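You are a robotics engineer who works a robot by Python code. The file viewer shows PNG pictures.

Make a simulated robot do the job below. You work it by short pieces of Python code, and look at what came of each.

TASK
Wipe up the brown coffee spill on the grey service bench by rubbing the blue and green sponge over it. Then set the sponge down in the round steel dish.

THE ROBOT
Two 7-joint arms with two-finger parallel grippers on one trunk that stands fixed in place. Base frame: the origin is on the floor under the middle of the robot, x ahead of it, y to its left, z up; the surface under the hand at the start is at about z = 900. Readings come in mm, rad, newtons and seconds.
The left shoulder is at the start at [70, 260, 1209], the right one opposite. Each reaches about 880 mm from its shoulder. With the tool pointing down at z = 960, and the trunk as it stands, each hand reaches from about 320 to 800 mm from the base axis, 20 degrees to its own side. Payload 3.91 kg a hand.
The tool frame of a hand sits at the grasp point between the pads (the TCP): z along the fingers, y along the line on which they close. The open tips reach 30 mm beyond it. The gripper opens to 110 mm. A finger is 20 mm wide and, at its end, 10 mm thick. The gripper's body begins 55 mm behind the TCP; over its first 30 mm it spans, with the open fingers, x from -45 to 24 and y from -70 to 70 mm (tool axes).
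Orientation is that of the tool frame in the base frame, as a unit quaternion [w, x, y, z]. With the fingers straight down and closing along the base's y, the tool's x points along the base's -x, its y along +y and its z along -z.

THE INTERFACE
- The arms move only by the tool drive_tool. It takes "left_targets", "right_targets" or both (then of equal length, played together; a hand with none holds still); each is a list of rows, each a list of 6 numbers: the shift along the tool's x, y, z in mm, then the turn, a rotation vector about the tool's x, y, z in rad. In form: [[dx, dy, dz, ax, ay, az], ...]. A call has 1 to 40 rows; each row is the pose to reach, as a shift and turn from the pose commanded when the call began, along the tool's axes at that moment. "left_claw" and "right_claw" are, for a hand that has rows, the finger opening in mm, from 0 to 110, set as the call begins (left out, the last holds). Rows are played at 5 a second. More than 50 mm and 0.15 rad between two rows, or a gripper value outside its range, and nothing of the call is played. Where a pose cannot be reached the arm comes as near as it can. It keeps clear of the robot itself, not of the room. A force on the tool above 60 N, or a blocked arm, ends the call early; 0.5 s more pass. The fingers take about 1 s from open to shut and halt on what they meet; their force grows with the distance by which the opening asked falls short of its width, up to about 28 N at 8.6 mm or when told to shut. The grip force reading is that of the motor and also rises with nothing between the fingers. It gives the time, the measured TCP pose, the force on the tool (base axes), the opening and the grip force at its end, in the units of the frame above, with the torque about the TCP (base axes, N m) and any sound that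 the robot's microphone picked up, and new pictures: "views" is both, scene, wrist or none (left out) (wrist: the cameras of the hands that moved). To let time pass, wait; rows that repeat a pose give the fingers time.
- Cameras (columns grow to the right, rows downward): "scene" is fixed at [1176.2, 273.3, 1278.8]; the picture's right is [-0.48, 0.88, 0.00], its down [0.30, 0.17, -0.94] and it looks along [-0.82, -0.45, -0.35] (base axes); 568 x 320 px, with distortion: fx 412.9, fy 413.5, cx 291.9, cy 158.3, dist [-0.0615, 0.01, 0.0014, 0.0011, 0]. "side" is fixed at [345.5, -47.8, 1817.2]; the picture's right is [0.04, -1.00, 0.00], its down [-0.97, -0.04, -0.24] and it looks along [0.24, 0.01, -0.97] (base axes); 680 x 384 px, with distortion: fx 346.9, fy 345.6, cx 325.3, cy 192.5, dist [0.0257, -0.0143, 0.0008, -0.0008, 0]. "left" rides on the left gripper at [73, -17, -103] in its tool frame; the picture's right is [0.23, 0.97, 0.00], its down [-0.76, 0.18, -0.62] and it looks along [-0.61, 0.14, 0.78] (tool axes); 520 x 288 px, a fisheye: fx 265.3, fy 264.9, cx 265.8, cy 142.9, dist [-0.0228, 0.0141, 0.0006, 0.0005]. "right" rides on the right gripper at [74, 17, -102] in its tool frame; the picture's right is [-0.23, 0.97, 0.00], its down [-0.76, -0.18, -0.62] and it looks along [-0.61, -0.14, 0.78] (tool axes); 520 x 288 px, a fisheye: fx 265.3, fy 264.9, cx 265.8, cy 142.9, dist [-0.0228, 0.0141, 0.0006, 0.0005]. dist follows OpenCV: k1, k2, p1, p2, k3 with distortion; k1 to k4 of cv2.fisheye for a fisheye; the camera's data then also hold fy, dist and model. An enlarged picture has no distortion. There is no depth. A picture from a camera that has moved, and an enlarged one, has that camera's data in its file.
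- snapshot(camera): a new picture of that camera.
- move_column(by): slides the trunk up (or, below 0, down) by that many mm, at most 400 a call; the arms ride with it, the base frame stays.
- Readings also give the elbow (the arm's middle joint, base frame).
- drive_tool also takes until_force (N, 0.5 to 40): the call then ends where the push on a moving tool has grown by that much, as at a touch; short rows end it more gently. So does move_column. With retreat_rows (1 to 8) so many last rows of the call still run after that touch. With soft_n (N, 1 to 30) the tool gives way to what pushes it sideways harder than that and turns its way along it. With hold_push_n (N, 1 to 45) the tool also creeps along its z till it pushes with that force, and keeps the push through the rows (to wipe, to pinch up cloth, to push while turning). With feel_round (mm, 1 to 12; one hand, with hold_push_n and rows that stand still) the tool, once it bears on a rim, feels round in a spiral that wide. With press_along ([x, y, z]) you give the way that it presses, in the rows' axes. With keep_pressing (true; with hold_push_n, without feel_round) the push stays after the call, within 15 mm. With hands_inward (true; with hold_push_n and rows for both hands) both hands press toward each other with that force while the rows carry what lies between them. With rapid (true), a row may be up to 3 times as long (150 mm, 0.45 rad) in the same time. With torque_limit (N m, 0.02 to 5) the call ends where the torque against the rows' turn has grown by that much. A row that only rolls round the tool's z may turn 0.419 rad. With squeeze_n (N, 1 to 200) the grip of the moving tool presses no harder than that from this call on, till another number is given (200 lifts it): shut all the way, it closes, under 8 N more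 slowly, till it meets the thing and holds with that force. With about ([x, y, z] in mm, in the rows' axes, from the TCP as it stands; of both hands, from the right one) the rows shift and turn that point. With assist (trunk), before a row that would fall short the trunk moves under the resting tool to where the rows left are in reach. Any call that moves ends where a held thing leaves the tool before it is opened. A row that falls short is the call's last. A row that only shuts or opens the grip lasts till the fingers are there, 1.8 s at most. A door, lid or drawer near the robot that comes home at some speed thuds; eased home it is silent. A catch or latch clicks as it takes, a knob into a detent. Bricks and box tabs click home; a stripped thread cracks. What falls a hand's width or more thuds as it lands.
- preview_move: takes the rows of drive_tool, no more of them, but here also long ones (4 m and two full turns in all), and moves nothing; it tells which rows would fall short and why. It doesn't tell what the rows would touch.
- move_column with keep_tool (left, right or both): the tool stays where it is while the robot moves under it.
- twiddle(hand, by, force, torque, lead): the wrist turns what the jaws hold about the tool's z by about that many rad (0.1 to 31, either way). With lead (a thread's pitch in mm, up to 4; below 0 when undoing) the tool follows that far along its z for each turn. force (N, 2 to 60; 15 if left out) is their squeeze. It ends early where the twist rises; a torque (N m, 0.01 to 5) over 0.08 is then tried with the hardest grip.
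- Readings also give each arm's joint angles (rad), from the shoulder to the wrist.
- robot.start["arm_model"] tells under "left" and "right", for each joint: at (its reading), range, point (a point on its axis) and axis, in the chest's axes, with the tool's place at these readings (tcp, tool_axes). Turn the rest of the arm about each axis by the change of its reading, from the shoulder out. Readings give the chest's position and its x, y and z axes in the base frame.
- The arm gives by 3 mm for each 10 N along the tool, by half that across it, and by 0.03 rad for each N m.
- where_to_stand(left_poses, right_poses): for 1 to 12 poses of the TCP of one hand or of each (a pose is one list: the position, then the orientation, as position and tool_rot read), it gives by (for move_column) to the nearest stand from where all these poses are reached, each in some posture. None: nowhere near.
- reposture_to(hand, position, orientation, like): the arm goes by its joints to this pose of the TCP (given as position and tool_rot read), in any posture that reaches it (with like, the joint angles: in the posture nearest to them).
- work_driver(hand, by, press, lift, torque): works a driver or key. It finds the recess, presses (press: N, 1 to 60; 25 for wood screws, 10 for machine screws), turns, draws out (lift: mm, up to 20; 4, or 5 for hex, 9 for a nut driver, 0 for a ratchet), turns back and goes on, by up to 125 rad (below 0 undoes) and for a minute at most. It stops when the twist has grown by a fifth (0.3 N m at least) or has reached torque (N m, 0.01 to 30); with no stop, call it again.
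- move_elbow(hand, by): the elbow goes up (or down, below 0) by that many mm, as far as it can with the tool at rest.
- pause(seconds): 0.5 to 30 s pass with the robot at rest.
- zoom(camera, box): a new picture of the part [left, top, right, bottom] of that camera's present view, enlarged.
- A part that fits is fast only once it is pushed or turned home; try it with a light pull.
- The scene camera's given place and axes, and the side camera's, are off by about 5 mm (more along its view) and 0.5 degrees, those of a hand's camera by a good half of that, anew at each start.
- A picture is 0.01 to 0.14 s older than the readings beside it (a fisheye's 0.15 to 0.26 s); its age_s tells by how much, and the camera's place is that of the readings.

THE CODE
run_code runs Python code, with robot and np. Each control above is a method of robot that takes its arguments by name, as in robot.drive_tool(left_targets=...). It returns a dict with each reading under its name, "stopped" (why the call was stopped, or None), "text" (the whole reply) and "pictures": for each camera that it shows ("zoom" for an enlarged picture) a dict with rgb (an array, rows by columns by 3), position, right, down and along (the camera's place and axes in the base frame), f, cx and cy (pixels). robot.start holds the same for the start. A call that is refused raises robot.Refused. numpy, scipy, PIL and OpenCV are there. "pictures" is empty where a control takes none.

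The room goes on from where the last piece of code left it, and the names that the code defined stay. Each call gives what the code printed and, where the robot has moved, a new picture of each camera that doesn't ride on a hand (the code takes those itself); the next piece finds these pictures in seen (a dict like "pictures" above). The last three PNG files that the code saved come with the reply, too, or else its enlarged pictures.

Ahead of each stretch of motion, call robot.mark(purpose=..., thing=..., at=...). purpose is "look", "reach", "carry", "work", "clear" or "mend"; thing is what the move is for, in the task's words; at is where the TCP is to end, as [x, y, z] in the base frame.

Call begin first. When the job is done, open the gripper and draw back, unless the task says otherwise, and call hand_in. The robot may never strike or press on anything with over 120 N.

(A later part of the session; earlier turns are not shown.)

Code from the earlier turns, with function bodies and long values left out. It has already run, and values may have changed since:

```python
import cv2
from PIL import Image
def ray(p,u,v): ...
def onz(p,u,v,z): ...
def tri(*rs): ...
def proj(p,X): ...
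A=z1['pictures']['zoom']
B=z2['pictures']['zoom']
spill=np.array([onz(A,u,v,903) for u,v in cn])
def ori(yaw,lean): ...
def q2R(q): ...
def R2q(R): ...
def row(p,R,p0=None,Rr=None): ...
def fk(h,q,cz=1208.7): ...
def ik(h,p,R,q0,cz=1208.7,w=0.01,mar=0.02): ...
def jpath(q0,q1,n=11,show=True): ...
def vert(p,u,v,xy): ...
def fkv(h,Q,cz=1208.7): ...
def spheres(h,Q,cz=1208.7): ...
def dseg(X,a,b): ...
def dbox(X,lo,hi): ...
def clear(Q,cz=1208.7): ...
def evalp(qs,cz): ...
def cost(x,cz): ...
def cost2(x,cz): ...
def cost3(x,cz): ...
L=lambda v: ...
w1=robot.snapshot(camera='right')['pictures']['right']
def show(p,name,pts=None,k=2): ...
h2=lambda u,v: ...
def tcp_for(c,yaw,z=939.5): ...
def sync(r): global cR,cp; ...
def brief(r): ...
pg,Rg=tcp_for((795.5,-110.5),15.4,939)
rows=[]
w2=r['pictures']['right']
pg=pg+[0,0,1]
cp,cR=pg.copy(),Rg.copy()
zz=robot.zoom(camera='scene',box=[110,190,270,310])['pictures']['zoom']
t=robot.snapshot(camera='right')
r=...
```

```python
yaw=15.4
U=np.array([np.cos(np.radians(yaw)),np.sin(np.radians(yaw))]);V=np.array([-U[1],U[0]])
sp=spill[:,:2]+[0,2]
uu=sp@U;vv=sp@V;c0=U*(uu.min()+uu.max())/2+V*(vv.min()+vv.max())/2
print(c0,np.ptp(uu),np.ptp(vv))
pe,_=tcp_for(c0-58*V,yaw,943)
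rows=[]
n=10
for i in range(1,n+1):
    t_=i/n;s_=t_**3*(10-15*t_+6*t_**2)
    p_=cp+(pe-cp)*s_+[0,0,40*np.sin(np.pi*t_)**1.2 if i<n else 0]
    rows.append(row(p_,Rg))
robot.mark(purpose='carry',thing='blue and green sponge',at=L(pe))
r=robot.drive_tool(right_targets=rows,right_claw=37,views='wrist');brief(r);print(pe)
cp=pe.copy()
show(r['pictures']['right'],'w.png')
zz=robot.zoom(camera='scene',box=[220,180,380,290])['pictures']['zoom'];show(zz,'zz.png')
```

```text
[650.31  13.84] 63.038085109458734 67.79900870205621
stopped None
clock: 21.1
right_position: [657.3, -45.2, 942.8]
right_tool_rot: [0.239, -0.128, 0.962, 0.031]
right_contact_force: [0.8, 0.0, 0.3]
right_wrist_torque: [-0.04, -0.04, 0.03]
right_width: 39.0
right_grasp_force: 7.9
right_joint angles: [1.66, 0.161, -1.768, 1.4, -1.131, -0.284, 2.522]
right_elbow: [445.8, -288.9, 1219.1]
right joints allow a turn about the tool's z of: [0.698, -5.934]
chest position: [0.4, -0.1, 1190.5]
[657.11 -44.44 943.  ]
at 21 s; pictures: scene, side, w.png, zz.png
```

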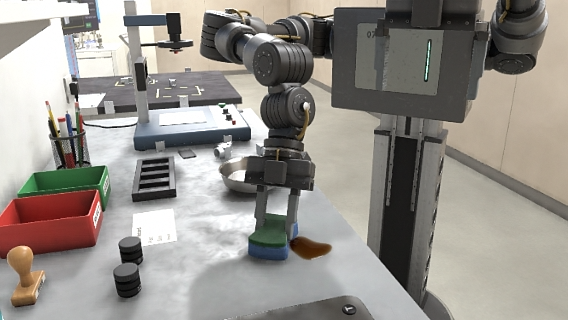

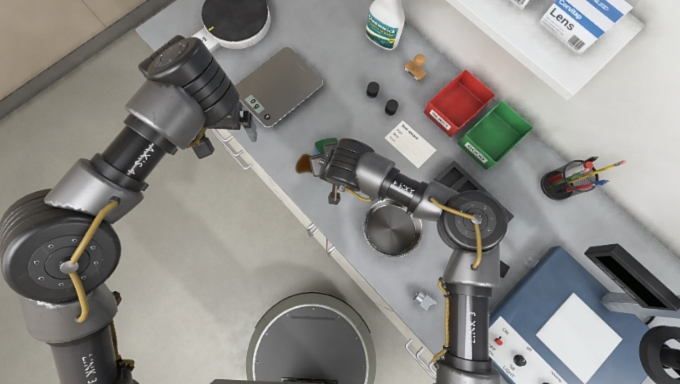

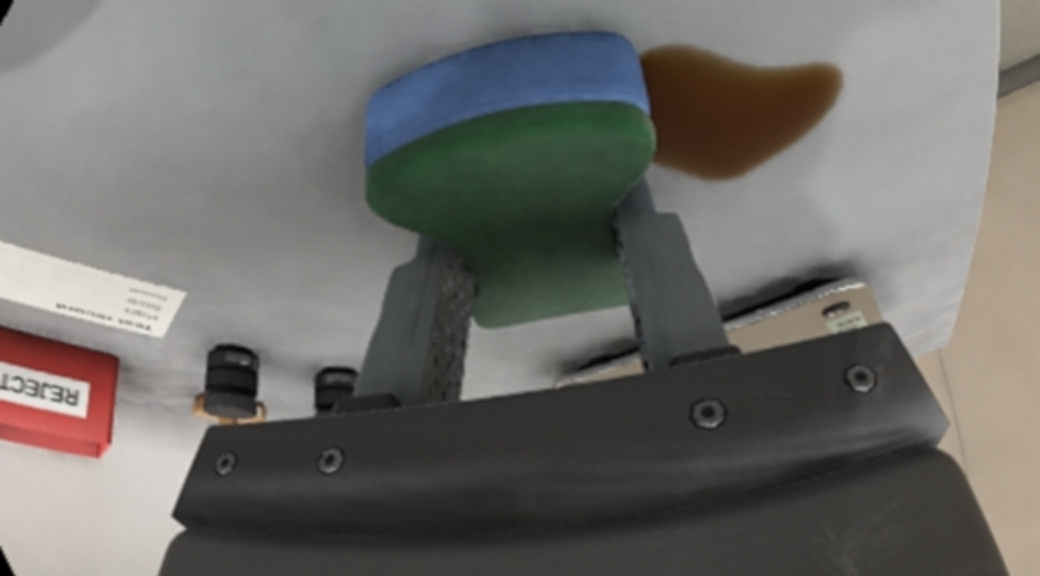

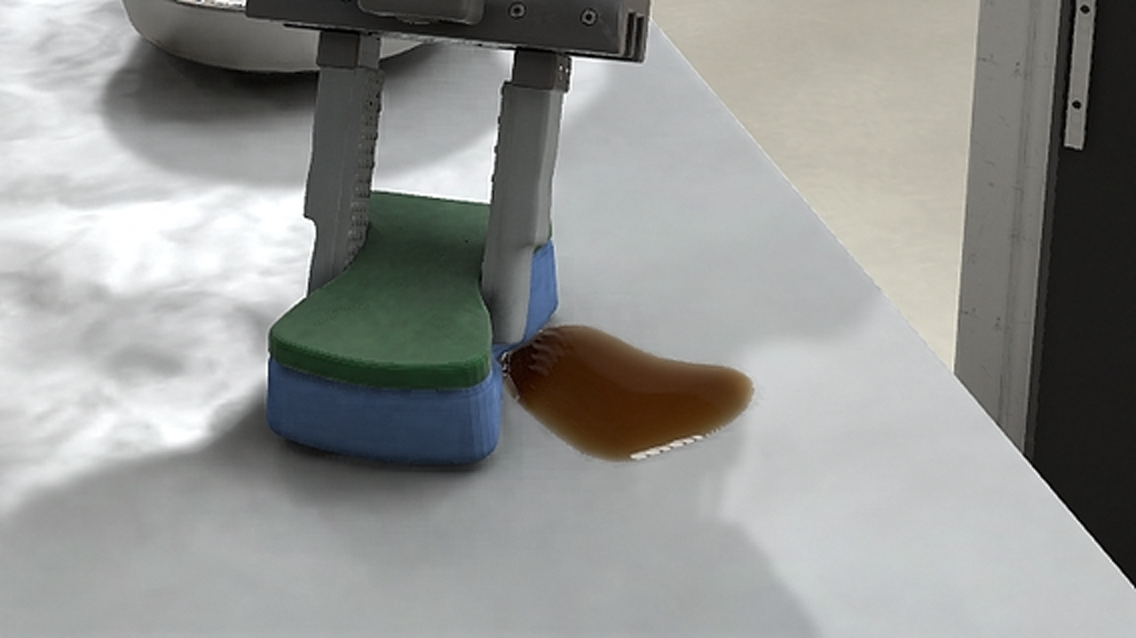

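```python
w3=r['pictures']['right']
print([((onz(w3,*h2(*a_),901)[:2]-c0)@U,(onz(w3,*h2(*a_),901)[:2]-c0)@V) for a_ in [(680,45),(841,75),(718,180)]])
pd=cp+[0,0,-9]
robot.mark(purpose='work',thing='brown coffee spill',at=L(pd))
r=robot.drive_tool(right_targets=[row(cp+[0,0,-d_],Rg) for d_ in (3,5,6.5,8,9)],until_force=4,views='wrist');brief(r)
show(r['pictures']['right'],'w.png')
zz=robot.zoom(camera='scene',box=[240,205,340,275])['pictures']['zoom'];show(zz,'zz.png')
```

```text
[(np.float64(-31.897363302987706), np.float64(-13.162982770457903)), (np.float64(-13.60358648814035), np.float64(37.77237134271865)), (np.float64(33.71866751151535), np.float64(2.2106847675526478))]
stopped stopped in row 5 (right hand): the force on the tool changed by as much as was asked; the commanded pose now lies on the row's line, as far along as the tool got
clock: 22.6
right_position: [656.4, -46.0, 937.1]
right_tool_rot: [0.239, -0.128, 0.962, 0.031]
right_contact_force: [0.7, 0.7, 1.9]
right_wrist_torque: [-0.02, -0.02, 0.02]
right_width: 39.9
right_grasp_force: 7.8
right_joint angles: [1.653, 0.159, -1.768, 1.393, -1.127, -0.29, 2.515]
right_elbow: [447.9, -288.6, 1215.3]
right joints allow a turn about the tool's z of: [0.698, -5.934]
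chest position: [-1.1, -0.1, 1190.9]
stopped in row 5 (right hand): the force on the tool changed by as much as was asked; the commanded pose now lies on the row's line, as far along as the tool got
at 23 s; pictures: scene, side, w.png, zz.png
```

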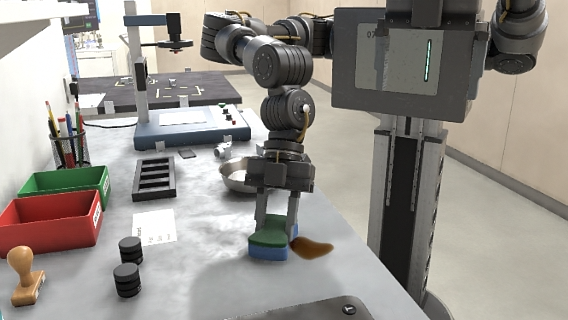

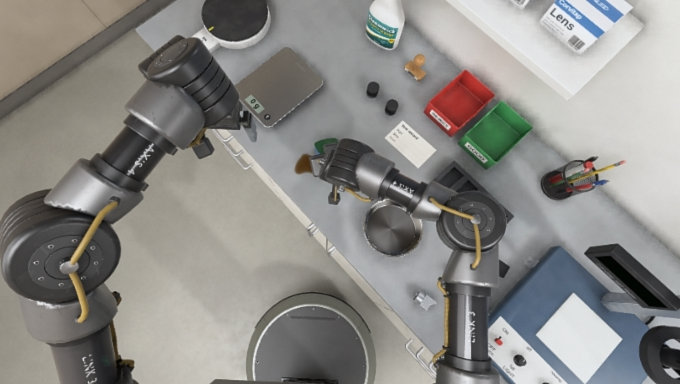

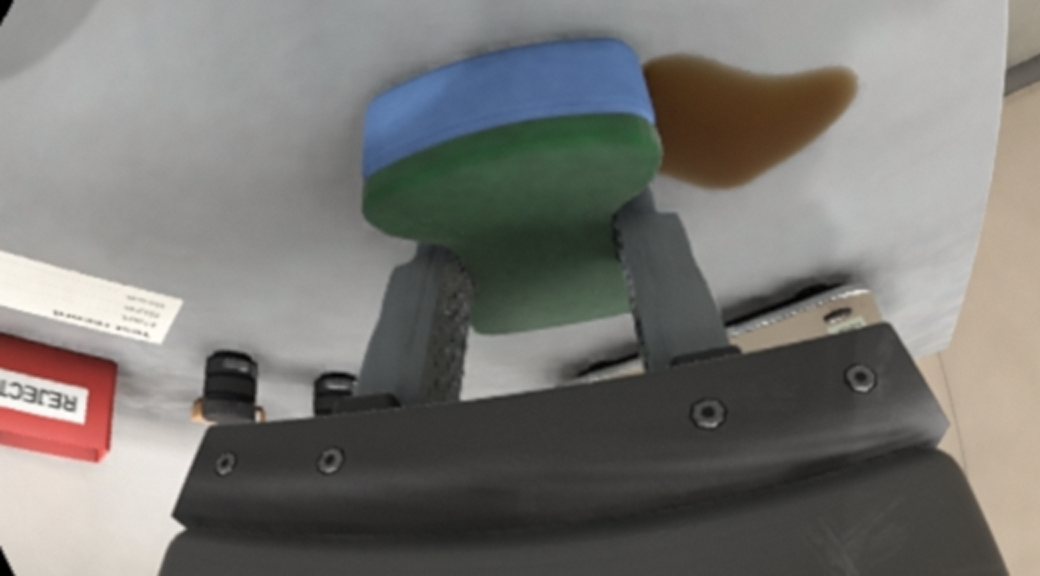

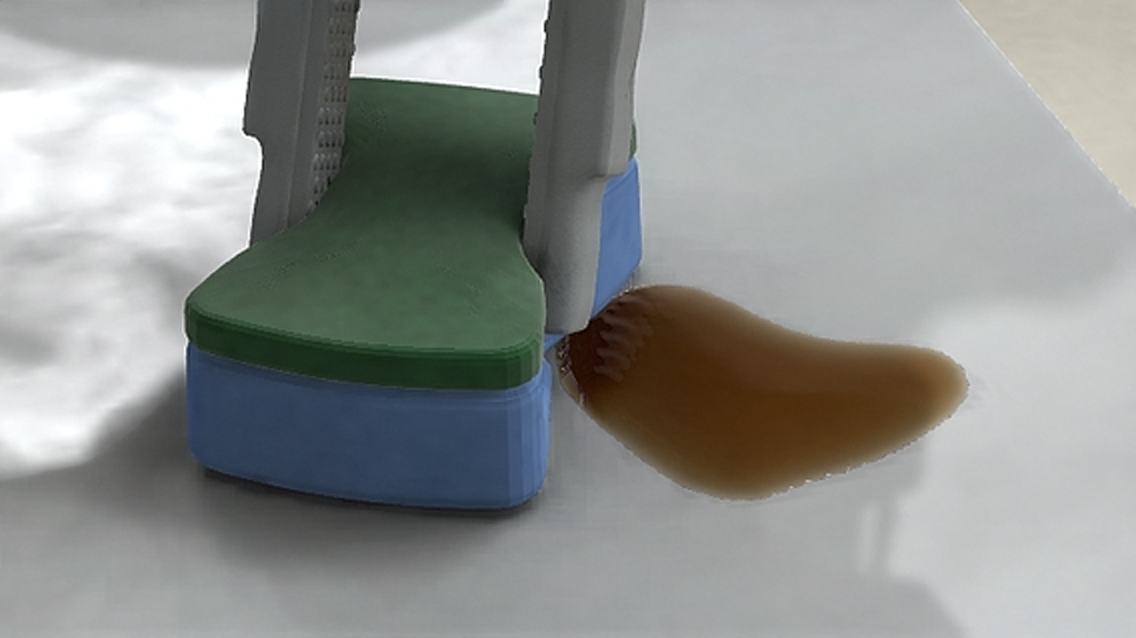

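```python
w4=r['pictures']['right']
print([(round((onz(w4,*h2(*a_),901)[:2]-c0)@U),round((onz(w4,*h2(*a_),901)[:2]-c0)@V)) for a_ in [(683,54),(857,82),(722,188)]])
cur=np.array([0,-58.])
def wipe(cur,legs,push=4):
    rows=[];a_=cur.copy()
    for (u_,v_,n_) in legs:
        b_=np.array([u_,v_],float)
        for i in range(1,n_+1):
            t_=i/n_;s_=0.5*t_+0.5*(0.5-0.5*np.cos(np.pi*t_))
            w_=a_+(b_-a_)*s_-cur
            rows.append(L(np.r_[Rg.T@np.r_[w_[0]*U+w_[1]*V,0],0,0,0]))
        a_=b_
    robot.mark(purpose='work',thing='brown coffee spill',at=L(tcp_for(c0+a_[0]*U+a_[1]*V,yaw,936)[0]))
    r=robot.drive_tool(right_targets=rows,hold_push_n=push,press_along=L(Rg.T@np.array([0,0,-1.])),views='wrist')
    return r,a_
r,cur=wipe(cur,[(0,36,14),(0,-45,10)]);brief(r)
show(r['pictures']['right'],'w.png')
zz=robot.zoom(camera='scene',box=[240,195,380,290])['pictures']['zoom'];show(zz,'zz.png')
```

```text
[(-32, -13), (-14, 42), (34, 3)]
stopped None
clock: 27.8
right_position: [652.0, -30.7, 936.9]
right_tool_rot: [0.239, -0.129, 0.962, 0.033]
right_contact_force: [-0.6, 2.1, 3.2]
right_wrist_torque: [0.05, 0.04, -0.01]
right_width: 39.9
right_grasp_force: 8.5
right_joint angles: [1.623, 0.134, -1.717, 1.377, -1.164, -0.321, 2.512]
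right_elbow: [450.0, -283.2, 1206.8]
right joints allow a turn about the tool's z of: [0.698, -5.934]
chest position: [-1.2, -0.0, 1190.9]
at 28 s; pictures: scene, side, w.png, zz.png
```

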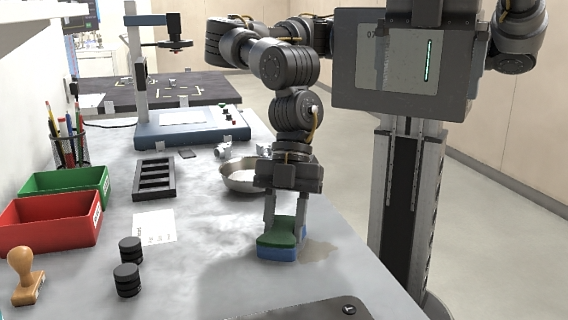

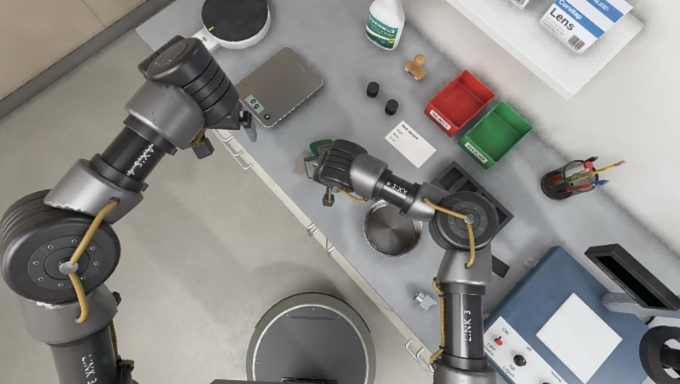

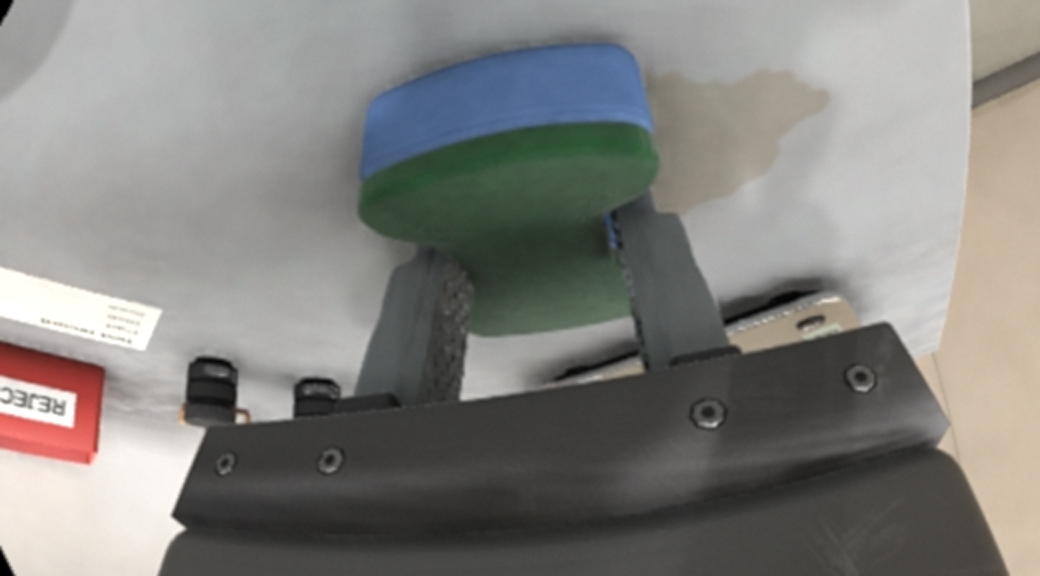

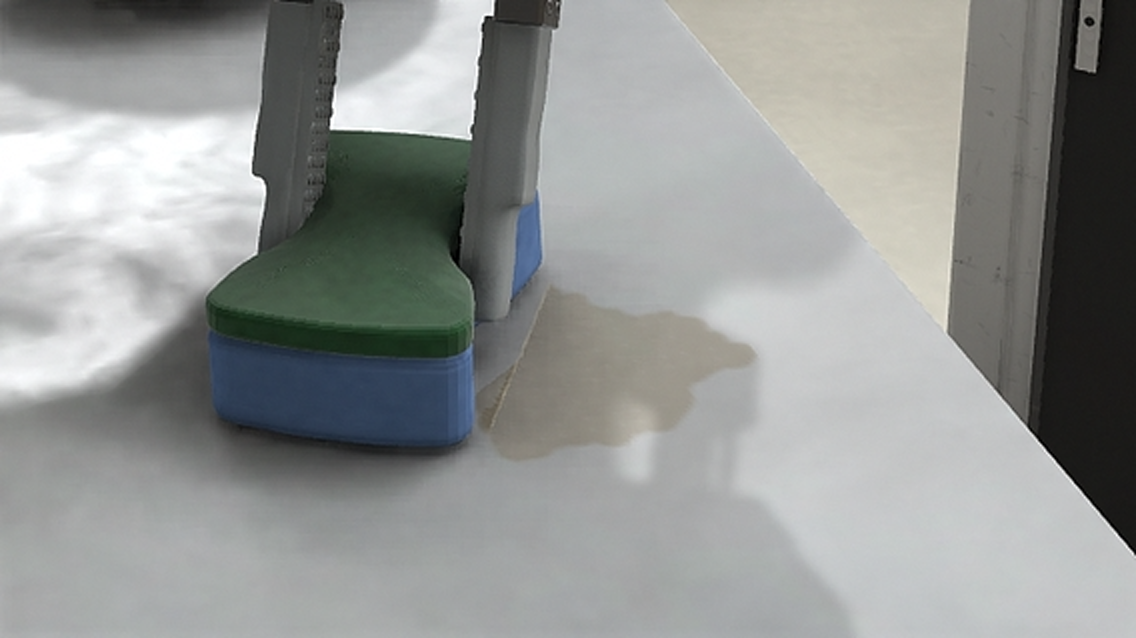

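```python
w5=r['pictures']['right']
uv=lambda p,a_,z=901:(round((onz(p,*h2(*a_),z)[:2]-c0)@U),round((onz(p,*h2(*a_),z)[:2]-c0)@V))
print([uv(w5,a_) for a_ in [(650,72),(720,84),(775,69),(829,97),(780,140),(765,175),(720,198),(680,214)]])
print([uv(zz,a_,903) for a_ in [(552,287),(680,315),(757,352),(690,405),(620,443),(520,461),(480,430)]])
print('sponge bottom',[uv(zz,a_,903) for a_ in [(215,420),(470,443),(542,265)]],[uv(w5,a_) for a_ in [(372,98),(628,46)]])
t=robot.zoom(camera='side',box=[270,130,350,190])
```

```text
[(-28, -6), (-19, 13), (-23, 29), (-8, 50), (10, 37), (29, 35), (40, 19), (46, 4)]
[(-34, -8), (-28, 26), (-16, 48), (11, 35), (30, 21), (43, 0), (33, -12)]
sponge bottom [(44, -74), (39, -13), (-44, -13)] [(-41, -73), (-38, -11)]
at 28 s; pictures: 054_zoom.png
```

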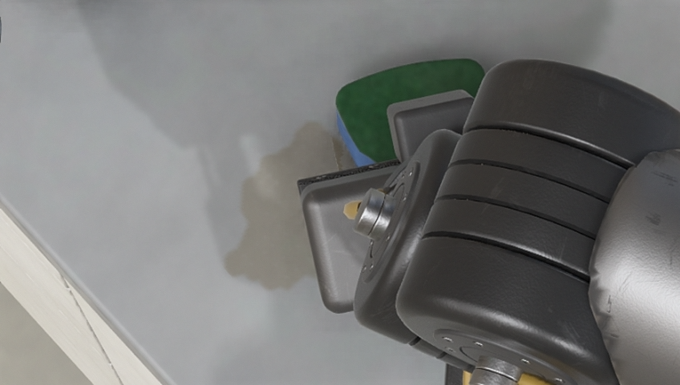

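```python
r,cur=wipe(cur,[(14,52,7),(16,-42,6),(4,54,6),(-6,-42,6),(2,54,7),(10,-72,8)],push=5.5);brief(r)
w6=r['pictures']['right'];show(w6,'w.png')
zz=robot.zoom(camera='scene',box=[230,195,370,290])['pictures']['zoom'];show(zz,'zz.png')
```

```text
stopped None
clock: 36.2
right_position: [669.2, -54.8, 936.8]
right_tool_rot: [0.238, -0.13, 0.962, 0.035]
right_contact_force: [-1.7, 2.1, 5.8]
right_wrist_torque: [0.09, 0.01, 0.0]
right_width: 39.7
right_grasp_force: 8.6
right_joint angles: [1.545, 0.185, -1.574, 1.314, -1.218, -0.377, 2.363]
right_elbow: [448.6, -299.9, 1180.2]
right joints allow a turn about the tool's z of: [0.698, -5.934]
chest position: [-1.5, 0.1, 1191.0]
at 36 s; pictures: scene, side, w.png, zz.png
```

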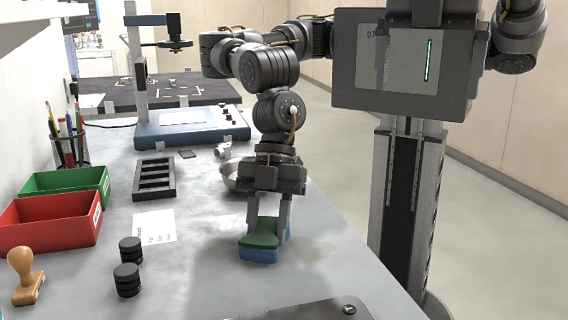

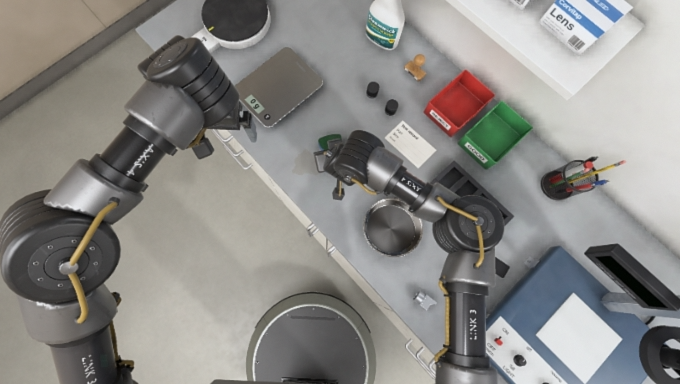

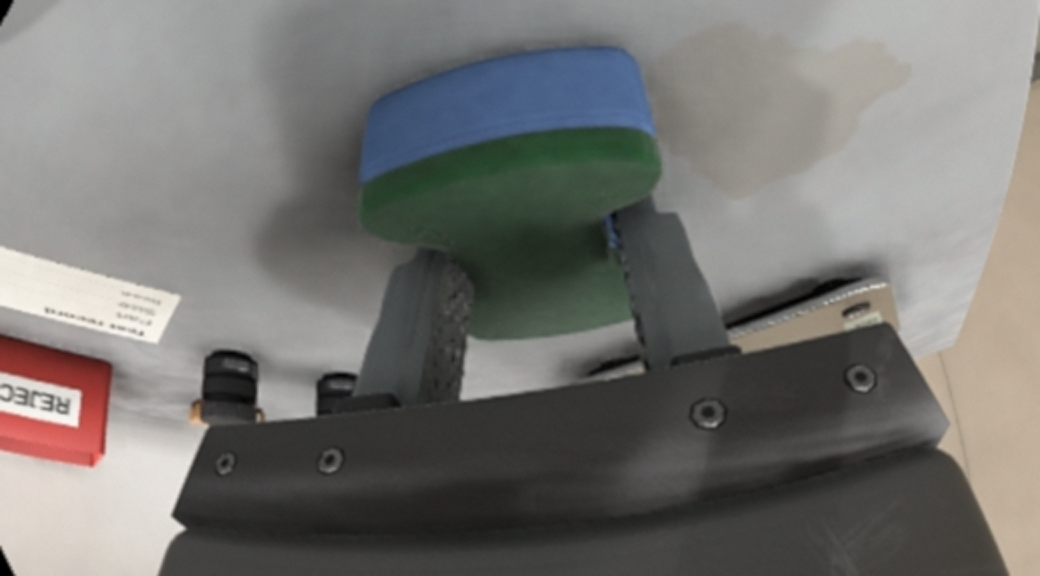

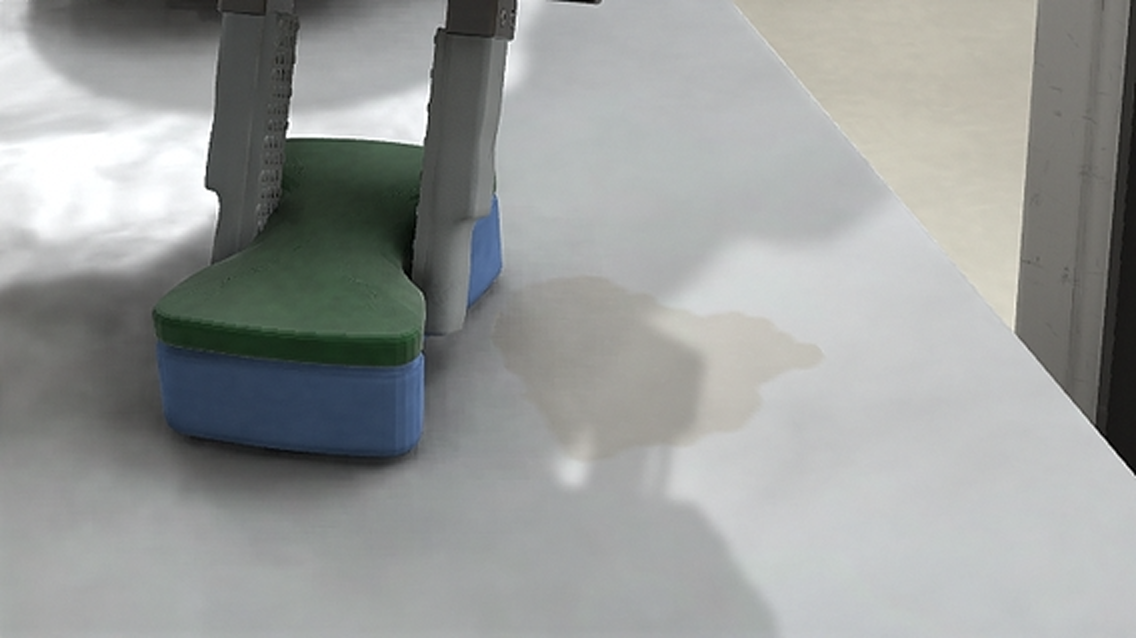

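```python
def tint(p):
    def samp(l):
        X=[np.r_[c0+u_*U+v_*V,902] for u_,v_ in l];px=proj(p,X).round().astype(int)
        c=np.array([p['rgb'][max(y-2,0):y+3,x-2:x+3].reshape(-1,3).mean(0) for x,y in px]);return (c[:,0]-c[:,2])/c[:,0]*100
    return samp([(0,0),(0,15),(20,10),(-10,30),(-15,10),(30,8)]),samp([(30,55),(10,65),(55,35),(-30,60)])
print(tint(w5),tint(w6))
r,cur=wipe(cur,[(10,40,7),(12,-28,5),(2,42,5),(-4,-28,5),(0,42,5),(12,-28,5),(6,42,5)],push=6.5);brief(r)
if r['stopped'] is None:
    r,cur=wipe(cur,[(-2,-28,5),(10,40,5),(12,-28,5),(0,42,5),(4,-72,8)],push=6.5);brief(r)
w7=r['pictures']['right'];show(w7,'w.png');print(tint(w7))
zz=robot.zoom(camera='scene',box=[230,195,370,290])['pictures']['zoom'];show(zz,'zz.png')
```

```text
(array([11.76, 11.87, 12.22, 11.76, 10.73, 12.07]), array([0.79, 1.3 , 0.89, 1.28])) (array([6.65, 7.26, 7.24, 7.02, 5.53, 7.55]), array([0.44, 1.06, 0.65, 1.25]))
stopped None
clock: 44.1
right_position: [635.8, 50.4, 932.6]
right_tool_rot: [0.239, -0.129, 0.962, 0.03]
right_contact_force: [1.0, -3.4, 6.4]
right_wrist_torque: [-0.07, -0.03, -0.06]
right_width: 39.8
right_grasp_force: 8.1
right_joint angles: [1.497, -0.066, -1.485, 1.173, -1.328, -0.494, 2.454]
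right_elbow: [445.9, -205.7, 1166.0]
right joints allow a turn about the tool's z of: [0.698, -6.109]
chest position: [-1.2, -0.2, 1190.9]
stopped None
clock: 50.2
right_position: [663.1, -54.3, 934.0]
right_tool_rot: [0.237, -0.129, 0.962, 0.034]
right_contact_force: [-0.7, 3.0, 5.8]
right_wrist_torque: [0.1, -0.03, 0.06]
right_width: 39.7
right_grasp_force: 8.0
right_joint angles: [1.45, 0.192, -1.395, 1.316, -1.326, -0.497, 2.304]
right_elbow: [446.5, -301.0, 1151.7]
right joints allow a turn about the tool's z of: [0.698, -5.934]
chest position: [-1.5, 0.3, 1190.9]
(array([1.55, 2.63, 2.4 , 2.87, 1.87, 3.1 ]), array([1.07, 1.07, 1.05, 1.19]))
at 50 s; pictures: scene, side, w.png, zz.png
```

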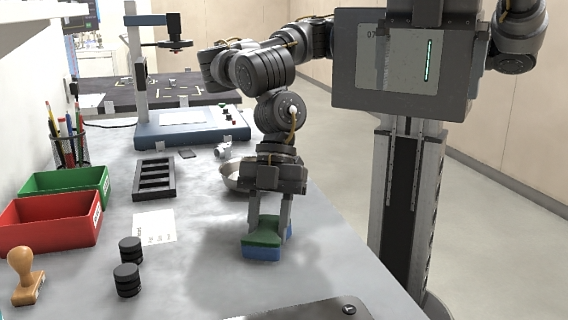

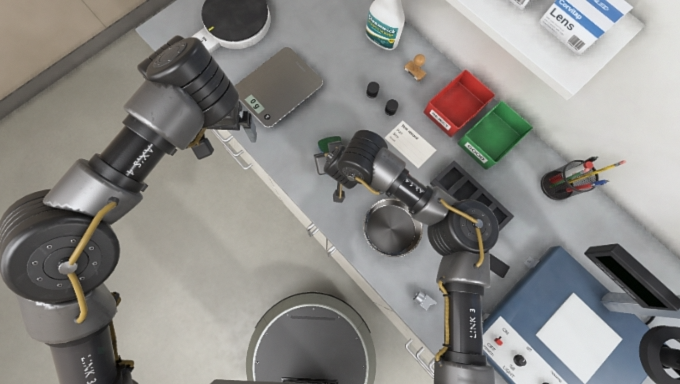

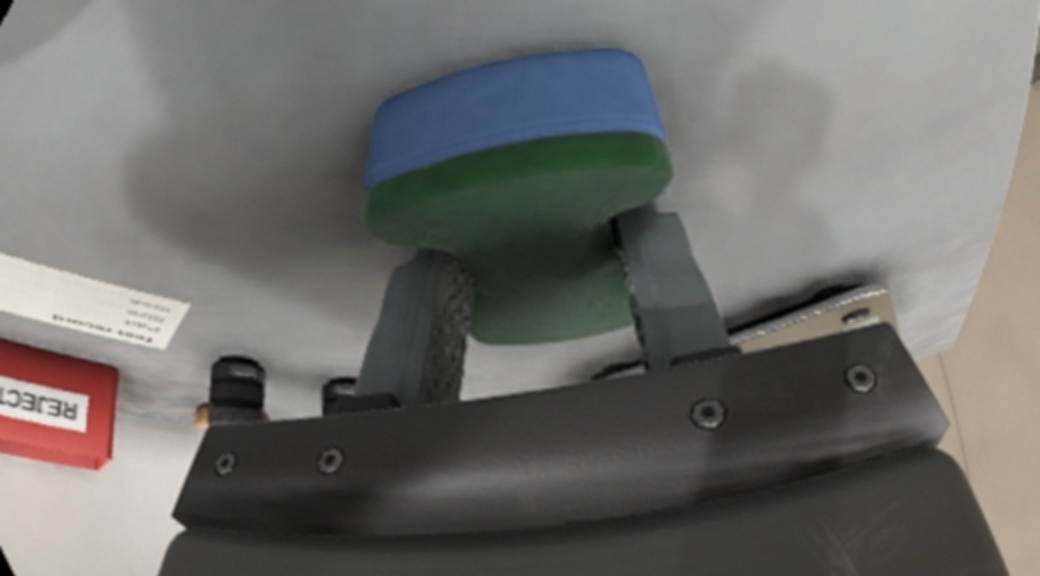

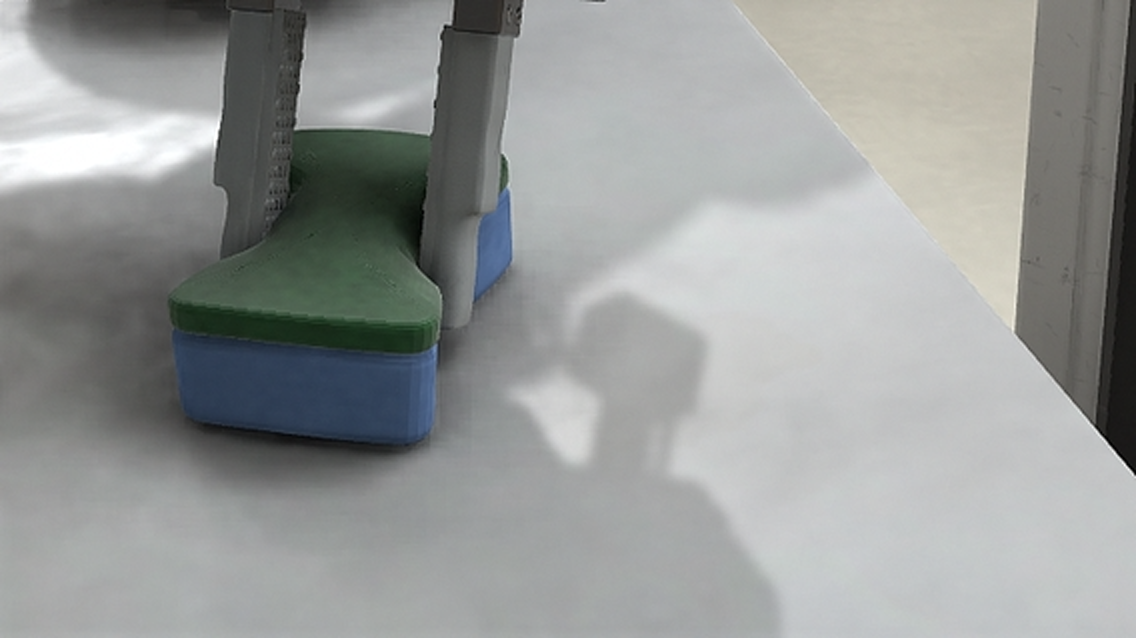

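```python
def chroma(p,k=2):
    im=cv2.GaussianBlur(p['rgb'].astype(np.float32),(0,0),1.5)
    c=(im[...,0]-im[...,2])/(im[...,0]+1)*100
    c=c-np.median(c[20:90,340:480]) if im.shape[1]==520 else c-np.median(c)
    return cv2.resize(np.clip(110+c*35,0,255).astype(np.uint8),None,fx=k,fy=k)
before=chroma(w7,1)
r,cur=wipe(cur,[(10,42,7),(10,-28,4),(0,42,4),(-4,-28,4),(4,42,4),(12,-28,4),(4,44,5),(4,-72,8)],push=5.5);brief(r)
w8=r['pictures']['right'];show(w8,'w.png');print(tint(w8))
Image.fromarray(np.hstack([before,chroma(w8,1)])).save('ch.png')
zz=robot.zoom(camera='scene',box=[230,195,370,290])['pictures']['zoom'];show(zz,'zz.png')
```

```text
stopped None
clock: 58.6
right_position: [661.7, -56.8, 934.8]
right_tool_rot: [0.236, -0.129, 0.962, 0.034]
right_contact_force: [-0.7, 3.7, 4.4]
right_wrist_torque: [0.07, 0.02, 0.01]
right_width: 39.7
right_grasp_force: 8.3
right_joint angles: [1.405, 0.183, -1.297, 1.297, -1.384, -0.559, 2.267]
right_elbow: [444.3, -300.4, 1137.3]
right joints allow a turn about the tool's z of: [0.698, -5.934]
chest position: [-1.4, 0.2, 1190.9]
(array([1.68, 2.87, 2.53, 2.36, 1.37, 2.95]), array([0.96, 1.28, 1.18, 1.31]))
at 59 s; pictures: scene, side, w.png, ch.png, zz.png
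```

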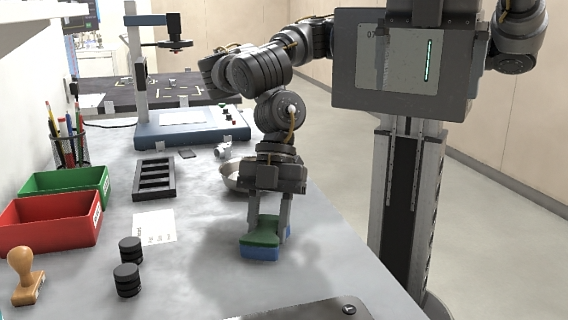

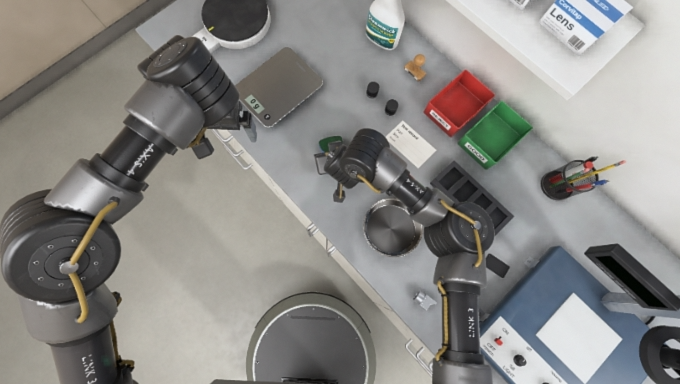

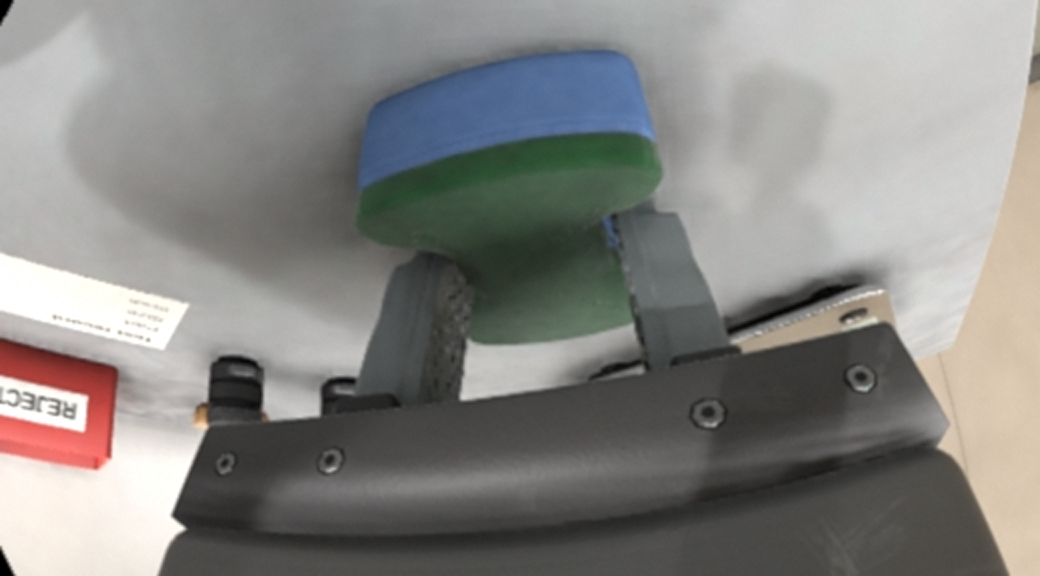

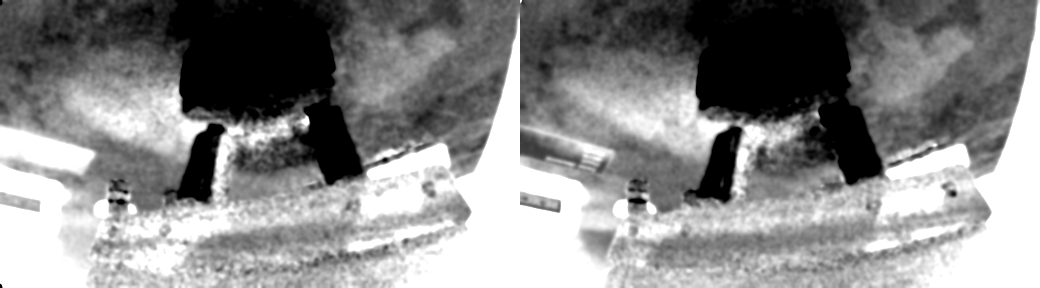

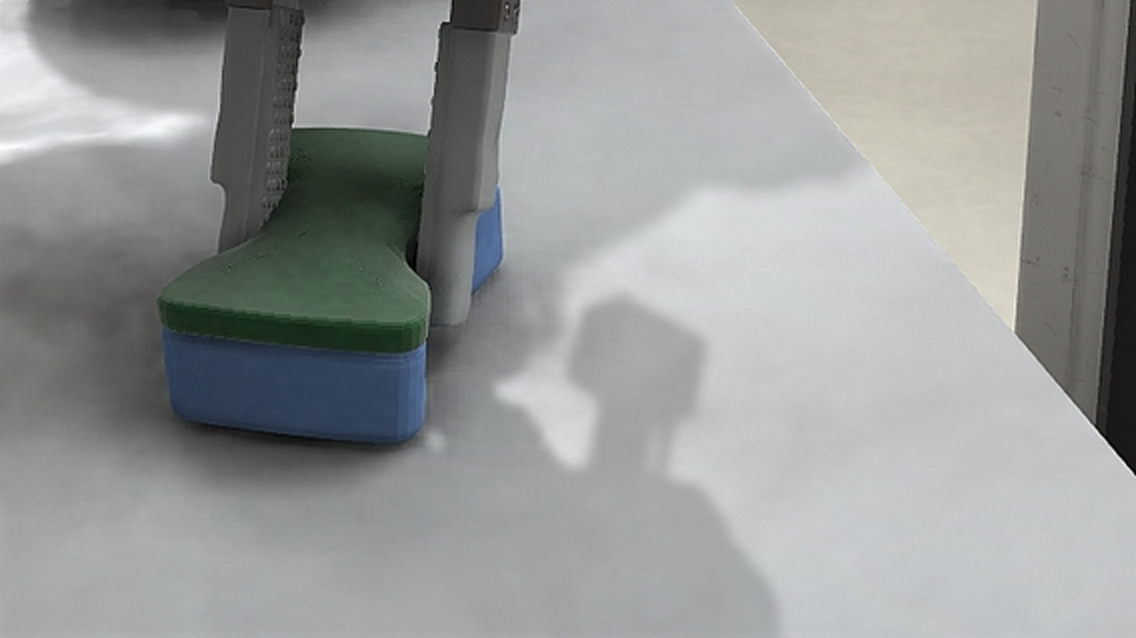

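```python
sync(r);q_now=np.array(r['right_joint angles']);dish=np.array([477.5,-211.5])
def carry(yw,zend=985,n=14):
    pe,Re=tcp_for(dish,yw,zend);out=[]
    for i in range(1,n+1):
        t_=i/n;tt=np.clip((t_-.08)/.92,0,1);s_=tt*tt*(3-2*tt)
        p_=cp+(pe-cp)*s_
        a_=np.clip(t_/.5,0,1);b_=np.clip((t_-.65)/.35,0,1)
        p_[2]=cp[2]+(1015-cp[2])*a_*a_*(3-2*a_)-(1015-zend)*b_*b_*(3-2*b_)
        out.append((p_,ori(yaw+(yw-yaw)*s_,28)))
    return out
for yw in (-25,-5,15.4,35,55):
    path=carry(yw,1000);path2=path+[tcp_for(dish,yw,970),tcp_for(dish,yw,938)]
    print(yw,robot.preview_move(right_targets=[row(*s_) for s_ in path2])['text'])
    q=q_now.copy();Qs=[]
    for p_,R_ in path2:
        q,e_=ik('right',p_,R_,q,1191,w=.3,mar=.05);Qs.append(q)
    Qs=np.array(Qs);print(Qs[-3],Qs[-1],round(e_,1),fk('right',q,1191)[2][3],{k:round(v.min()) for k,v in clear(Qs,1191)[0].items()})
```

```text
-25 right hand would fall short: row 7, 8, 9, 10, 11, 12, 13, 14, 15, 16 (row 7: joint 5, 7 at its end (1 is at the shoulder); short by 19.0 mm and 0.052 rad; another posture of the arm reaches the last pose; with assist the robot looks for a place from which the rows are in reach)
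[ 1.66  0.79 -1.51  2.14 -1.42 -0.19  2.95] [ 1.3   0.82 -1.32  2.19 -1.42 -0.51  2.95] 103.2 [ 343.69 -515.01 1124.3 ] {'head': 36, 'arm': 62, 'col': 105, 'disp': 11, 'shelf': 160, 'boxes': 215, 'wall': 298, 'base': 61, 'bench': -74, 'chest': 229, 'left': 131}
-5 right hand would fall short: row 8, 9, 10, 11, 12, 13, 14, 15, 16 (row 8: joint 5, 7 at its end (1 is at the shoulder); short by 11.0 mm and 0.017 rad; another posture of the arm reaches the last pose; with assist the robot looks for a place from which the rows are in reach)
[ 1.71  0.77 -1.55  2.27 -1.42 -0.25  2.95] [ 1.48  0.76 -1.51  2.27 -1.42 -0.48  2.95] 52.4 [ 364.12 -499.4  1166.47] {'head': 54, 'arm': 68, 'col': 120, 'disp': 34, 'shelf': 158, 'boxes': 213, 'wall': 298, 'base': 107, 'bench': -53, 'chest': 207, 'left': 131}
15.4 every row is in reach
[ 2.33  0.45 -2.52  2.4  -0.64 -0.37  2.95] [ 2.13  0.44 -2.52  2.37 -0.65 -0.54  2.92] 0.0 [ 381.45 -404.03 1354.5 ] {'head': 101, 'arm': 115, 'col': 165, 'disp': 119, 'shelf': 156, 'boxes': 211, 'wall': 312, 'base': 156, 'bench': -37, 'chest': 173, 'left': 131}
35 every row is in reach
[ 1.63  0.83 -1.42  2.36 -1.38 -0.23  2.48] [ 1.47  0.84 -1.47  2.32 -1.3  -0.4   2.36] 0.0 [ 344.81 -521.23 1165.76] {'head': 28, 'arm': 48, 'col': 99, 'disp': 21, 'shelf': 156, 'boxes': 210, 'wall': 297, 'base': 101, 'bench': -37, 'chest': 195, 'left': 132}
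55 every row is in reach
[ 1.52  0.9  -1.29  2.26 -1.32 -0.06  1.96] [ 1.37  0.91 -1.34  2.22 -1.23 -0.21  1.85] 0.0 [ 323.09 -539.88 1146.47] {'head': 1, 'arm': 31, 'col': 80, 'disp': 8, 'shelf': 158, 'boxes': 212, 'wall': 297, 'base': 81, 'bench': -37, 'chest': 228, 'left': 132}
at 59 s; pictures: scene, side
```

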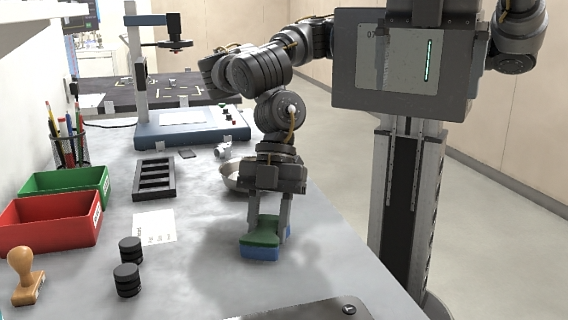

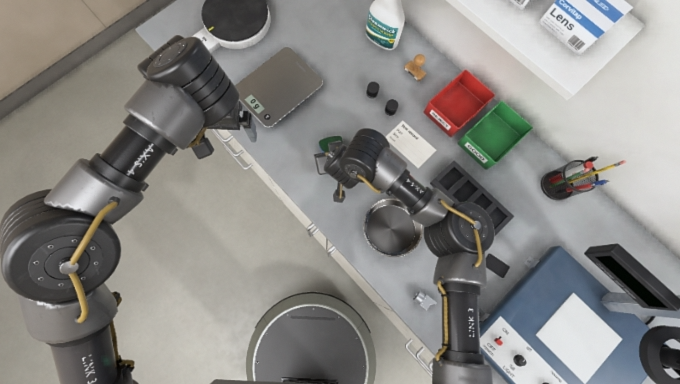

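```python
for q3 in (-1.3,-1.7,-2.0,-2.2):
    q0=q_now.copy()
    for k in range(25):
        if abs(q0[2]-q3)<.02: break
        q0[2]+=np.clip(q3-q0[2],-.2,.2);q0,_=ik('right',cp,cR,q0,1191,w=.3,mar=.05)
    print('start',q0,fk('right',q0,1191)[2][3])
    for yw in (15.4,22,30):
        path2=carry(yw,1000)+[tcp_for(dish,yw,970),tcp_for(dish,yw,938)]
        q=q0.copy();Qs=[]
        for p_,R_ in path2:
            q,e_=ik('right',p_,R_,q,1191,w=.3,mar=.03);Qs.append(q)
        Qs=np.array(Qs);o=clear(Qs,1191)[0];print('  ',yw,Qs[-3],Qs[-1],round(e_,1),fk('right',q,1191)[2][3].round(),{k:round(o[k].min()) for k in ('head','disp','chest')})
```

```text
start [ 1.41  0.18 -1.3   1.3  -1.38 -0.56  2.27] [ 444.22 -299.48 1137.17]
   15.4 [ 2.34  0.42 -2.54  2.4  -0.63 -0.37  2.97] [ 2.14  0.43 -2.54  2.37 -0.62 -0.54  2.92] 0.0 [ 381. -400. 1358.] {'head': 104, 'disp': 120, 'chest': 171}
   22 [ 1.72  0.75 -1.54  2.41 -1.43 -0.3   2.84] [ 1.56  0.75 -1.6   2.36 -1.37 -0.49  2.75] 0.0 [ 369. -495. 1187.] {'head': 62, 'disp': 47, 'chest': 175}
   30 [ 1.65  0.8  -1.45  2.38 -1.41 -0.26  2.61] [ 1.49  0.81 -1.5   2.34 -1.34 -0.44  2.51] 0.0 [ 353. -512. 1170.] {'head': 40, 'disp': 28, 'chest': 187}
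start [ 1.6   0.19 -1.69  1.38 -1.16 -0.32  2.45] [ 447.66 -302.58 1199.41]
   15.4 [ 2.34  0.42 -2.54  2.4  -0.63 -0.37  2.97] [ 2.14  0.43 -2.54  2.37 -0.62 -0.54  2.92] 0.0 [ 381. -400. 1358.] {'head': 104, 'disp': 120, 'chest': 171}
   22 [ 1.76  0.75 -1.6   2.41 -1.39 -0.3   2.84] [ 1.6   0.75 -1.66  2.36 -1.33 -0.49  2.75] 0.0 [ 369. -495. 1197.] {'head': 61, 'disp': 53, 'chest': 175}
   30 [ 1.74  0.81 -1.58  2.38 -1.32 -0.26  2.61] [ 1.58  0.81 -1.63  2.34 -1.25 -0.44  2.51] 0.0 [ 354. -513. 1191.] {'head': 40, 'disp': 39, 'chest': 187}
start [ 1.75  0.15 -1.98  1.42 -0.96 -0.17  2.59] [ 444.83 -288.71 1247.54]
   15.4 [ 2.34  0.42 -2.54  2.4  -0.63 -0.37  2.97] [ 2.14  0.43 -2.54  2.37 -0.62 -0.54  2.92] 0.0 [ 381. -400. 1358.] {'head': 103, 'disp': 128, 'chest': 171}
   22 [ 2.    0.71 -1.96  2.4  -1.12 -0.32  2.82] [ 1.83  0.7  -2.01  2.36 -1.06 -0.5   2.74] 0.0 [ 371. -483. 1259.] {'head': 68, 'disp': 102, 'chest': 177}
   30 [ 1.99  0.77 -1.95  2.38 -1.05 -0.28  2.6 ] [ 1.82  0.77 -2.    2.34 -0.98 -0.45  2.5 ] 0.0 [ 357. -502. 1252.] {'head': 44, 'disp': 87, 'chest': 188}
start [ 1.85  0.1  -2.19  1.45 -0.8  -0.09  2.7 ] [ 439.63 -270.81 1279.19]
   15.4 [ 2.34  0.42 -2.54  2.4  -0.63 -0.37  2.97] [ 2.14  0.43 -2.54  2.37 -0.62 -0.54  2.92] 0.0 [ 381. -400. 1358.] {'head': 105, 'disp': 148, 'chest': 171}
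   22 [ 2.16  0.64 -2.22  2.4  -0.9  -0.33  2.81] [ 1.98  0.63 -2.26  2.36 -0.85 -0.51  2.73] 0.0 [ 372. -463. 1302.] {'head': 93, 'disp': 148, 'chest': 178}
   30 [ 2.16  0.7  -2.22  2.37 -0.84 -0.29  2.59] [ 1.98  0.69 -2.26  2.34 -0.77 -0.45  2.5 ] 0.0 [ 359. -484. 1295.] {'head': 68, 'disp': 131, 'chest': 189}
at 59 s; pictures: none, as the robot has not moved
```

```python
e2=robot.zoom(camera='side',box=[540,230,680,384])['pictures']['zoom']
c2=robot.zoom(camera='scene',box=[100,0,260,150])['pictures']['zoom']
```

```text
at 59 s; pictures: 071_zoom.png, 072_zoom.png
```

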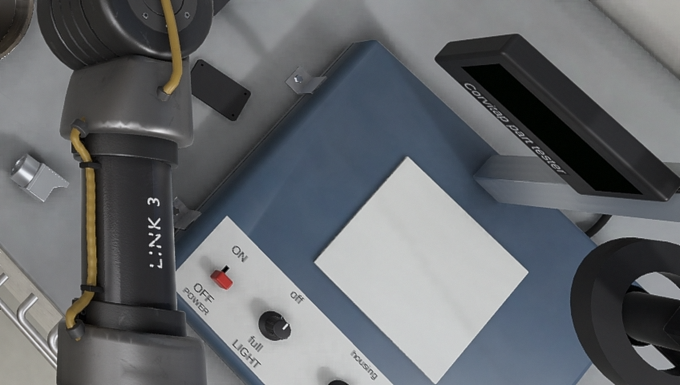

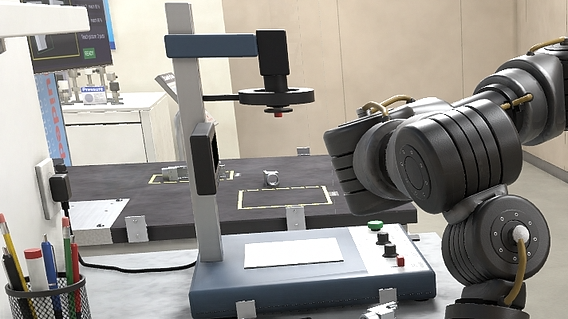

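```python
dt=tri(ray(e2,515,38),ray(c2,200,136));db=tri(ray(e2,442,50),ray(c2,207,194));print(dt,db)
df=onz(e2,678,190,dt[0][2]);print(df)
print('ring',tri(ray(e2,655,312),ray(c2,276,93)),vert(c2,238,97,[241,-638]),vert(c2,314,96,[241,-638]))
YW=18
path=carry(YW,1000,14);path2=path+[tcp_for(dish,YW,970),tcp_for(dish,YW,938)]
q=q_now.copy();Qs=[]
for p_,R_ in path2:
    q,e_=ik('right',p_,R_,q,1191,w=.3,mar=.0);Qs.append(q)
Qs=np.array(Qs);X,rr,_,_=spheres('right',Qs,1191)
g1=(np.minimum(dseg(X,dt[0],db[0]),dseg(X,dt[0],df))-12-rr).min();g2=clear(Qs,1191)[0]['head'].min();print(g1,g2,X[-1,3])
print(np.array([p_ for p_,_ in path]).round())
pv=robot.preview_move(right_targets=[row(*s_) for s_ in path2])['text'];print(pv)
if g1>30 and g2>40 and pv.startswith('every'):
    robot.mark(purpose='carry',thing='blue and green sponge',at=L(tcp_for(dish,YW,939)[0]))
    r=robot.drive_tool(right_targets=[row(*s_) for s_ in path],views='wrist');brief(r);print(path[-1][0])
    w9=r['pictures']['right']
    th=np.linspace(0,2*np.pi,24,endpoint=False);rim=np.c_[dish[0]+75*np.cos(th),dish[1]+75*np.sin(th),th*0+941]
    show(w9,'w.png',rim)
    zz=robot.zoom(camera='scene',box=[190,110,330,205])['pictures']['zoom'];show(zz,'zz.png')
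    zs=robot.zoom(camera='side',box=[260,110,380,200])['pictures']['zoom']
    Image.fromarray(np.hstack([zs['rgb'],np.repeat(chroma(zs,1)[...,None],3,2)])).save('zs.png')
```

```text
(array([ 429.86, -593.66, 1147.43]), [np.float64(4.2), np.float64(4.2)]) (array([ 428.15, -593.33, 1074.18]), [np.float64(1.8), np.float64(1.8)])
[ 326.36 -700.24 1147.43]
ring (array([ 247.44, -634.55, 1182.53]), [np.float64(0.3), np.float64(0.3)]) (array([ 260.52, -656.45, 1177.65]), [np.float64(26.9), np.float64(26.9)]) (array([ 224.12, -619.28, 1176.77]), [np.float64(25.2), np.float64(25.2)])
37.10777354106713 74.02336397119134 [ 376.49 -484.72 1191.62]
[[ 662.  -57.  939.]
 [ 659.  -59.  951.]
 [ 651.  -66.  966.]
 [ 637.  -77.  983.]
 [ 620.  -91.  999.]
 [ 600. -107. 1011.]
 [ 578. -125. 1015.]
 [ 556. -144. 1015.]
 [ 534. -161. 1015.]
 [ 513. -178. 1014.]
 [ 496. -193. 1010.]
 [ 482. -204. 1005.]
 [ 472. -212. 1002.]
 [ 469. -214. 1000.]]
every row is in reach
stopped None
clock: 61.9
right_position: [471.4, -215.0, 998.1]
right_tool_rot: [0.241, -0.153, 0.958, 0.035]
right_contact_force: [-0.2, 0.5, -1.0]
right_wrist_torque: [-0.01, 0.0, -0.02]
right_width: 39.7
right_grasp_force: 7.8
right_joint angles: [1.967, 0.682, -1.913, 2.403, -1.197, -0.34, 2.934]
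right_elbow: [360.2, -475.0, 1297.4]
right joints allow a turn about the tool's z of: [0.0, -5.934]
chest position: [-0.7, -0.1, 1190.9]
[ 469.02 -214.26 1000.  ]
at 62 s; pictures: scene, side, w.png, zz.png, zs.png
```

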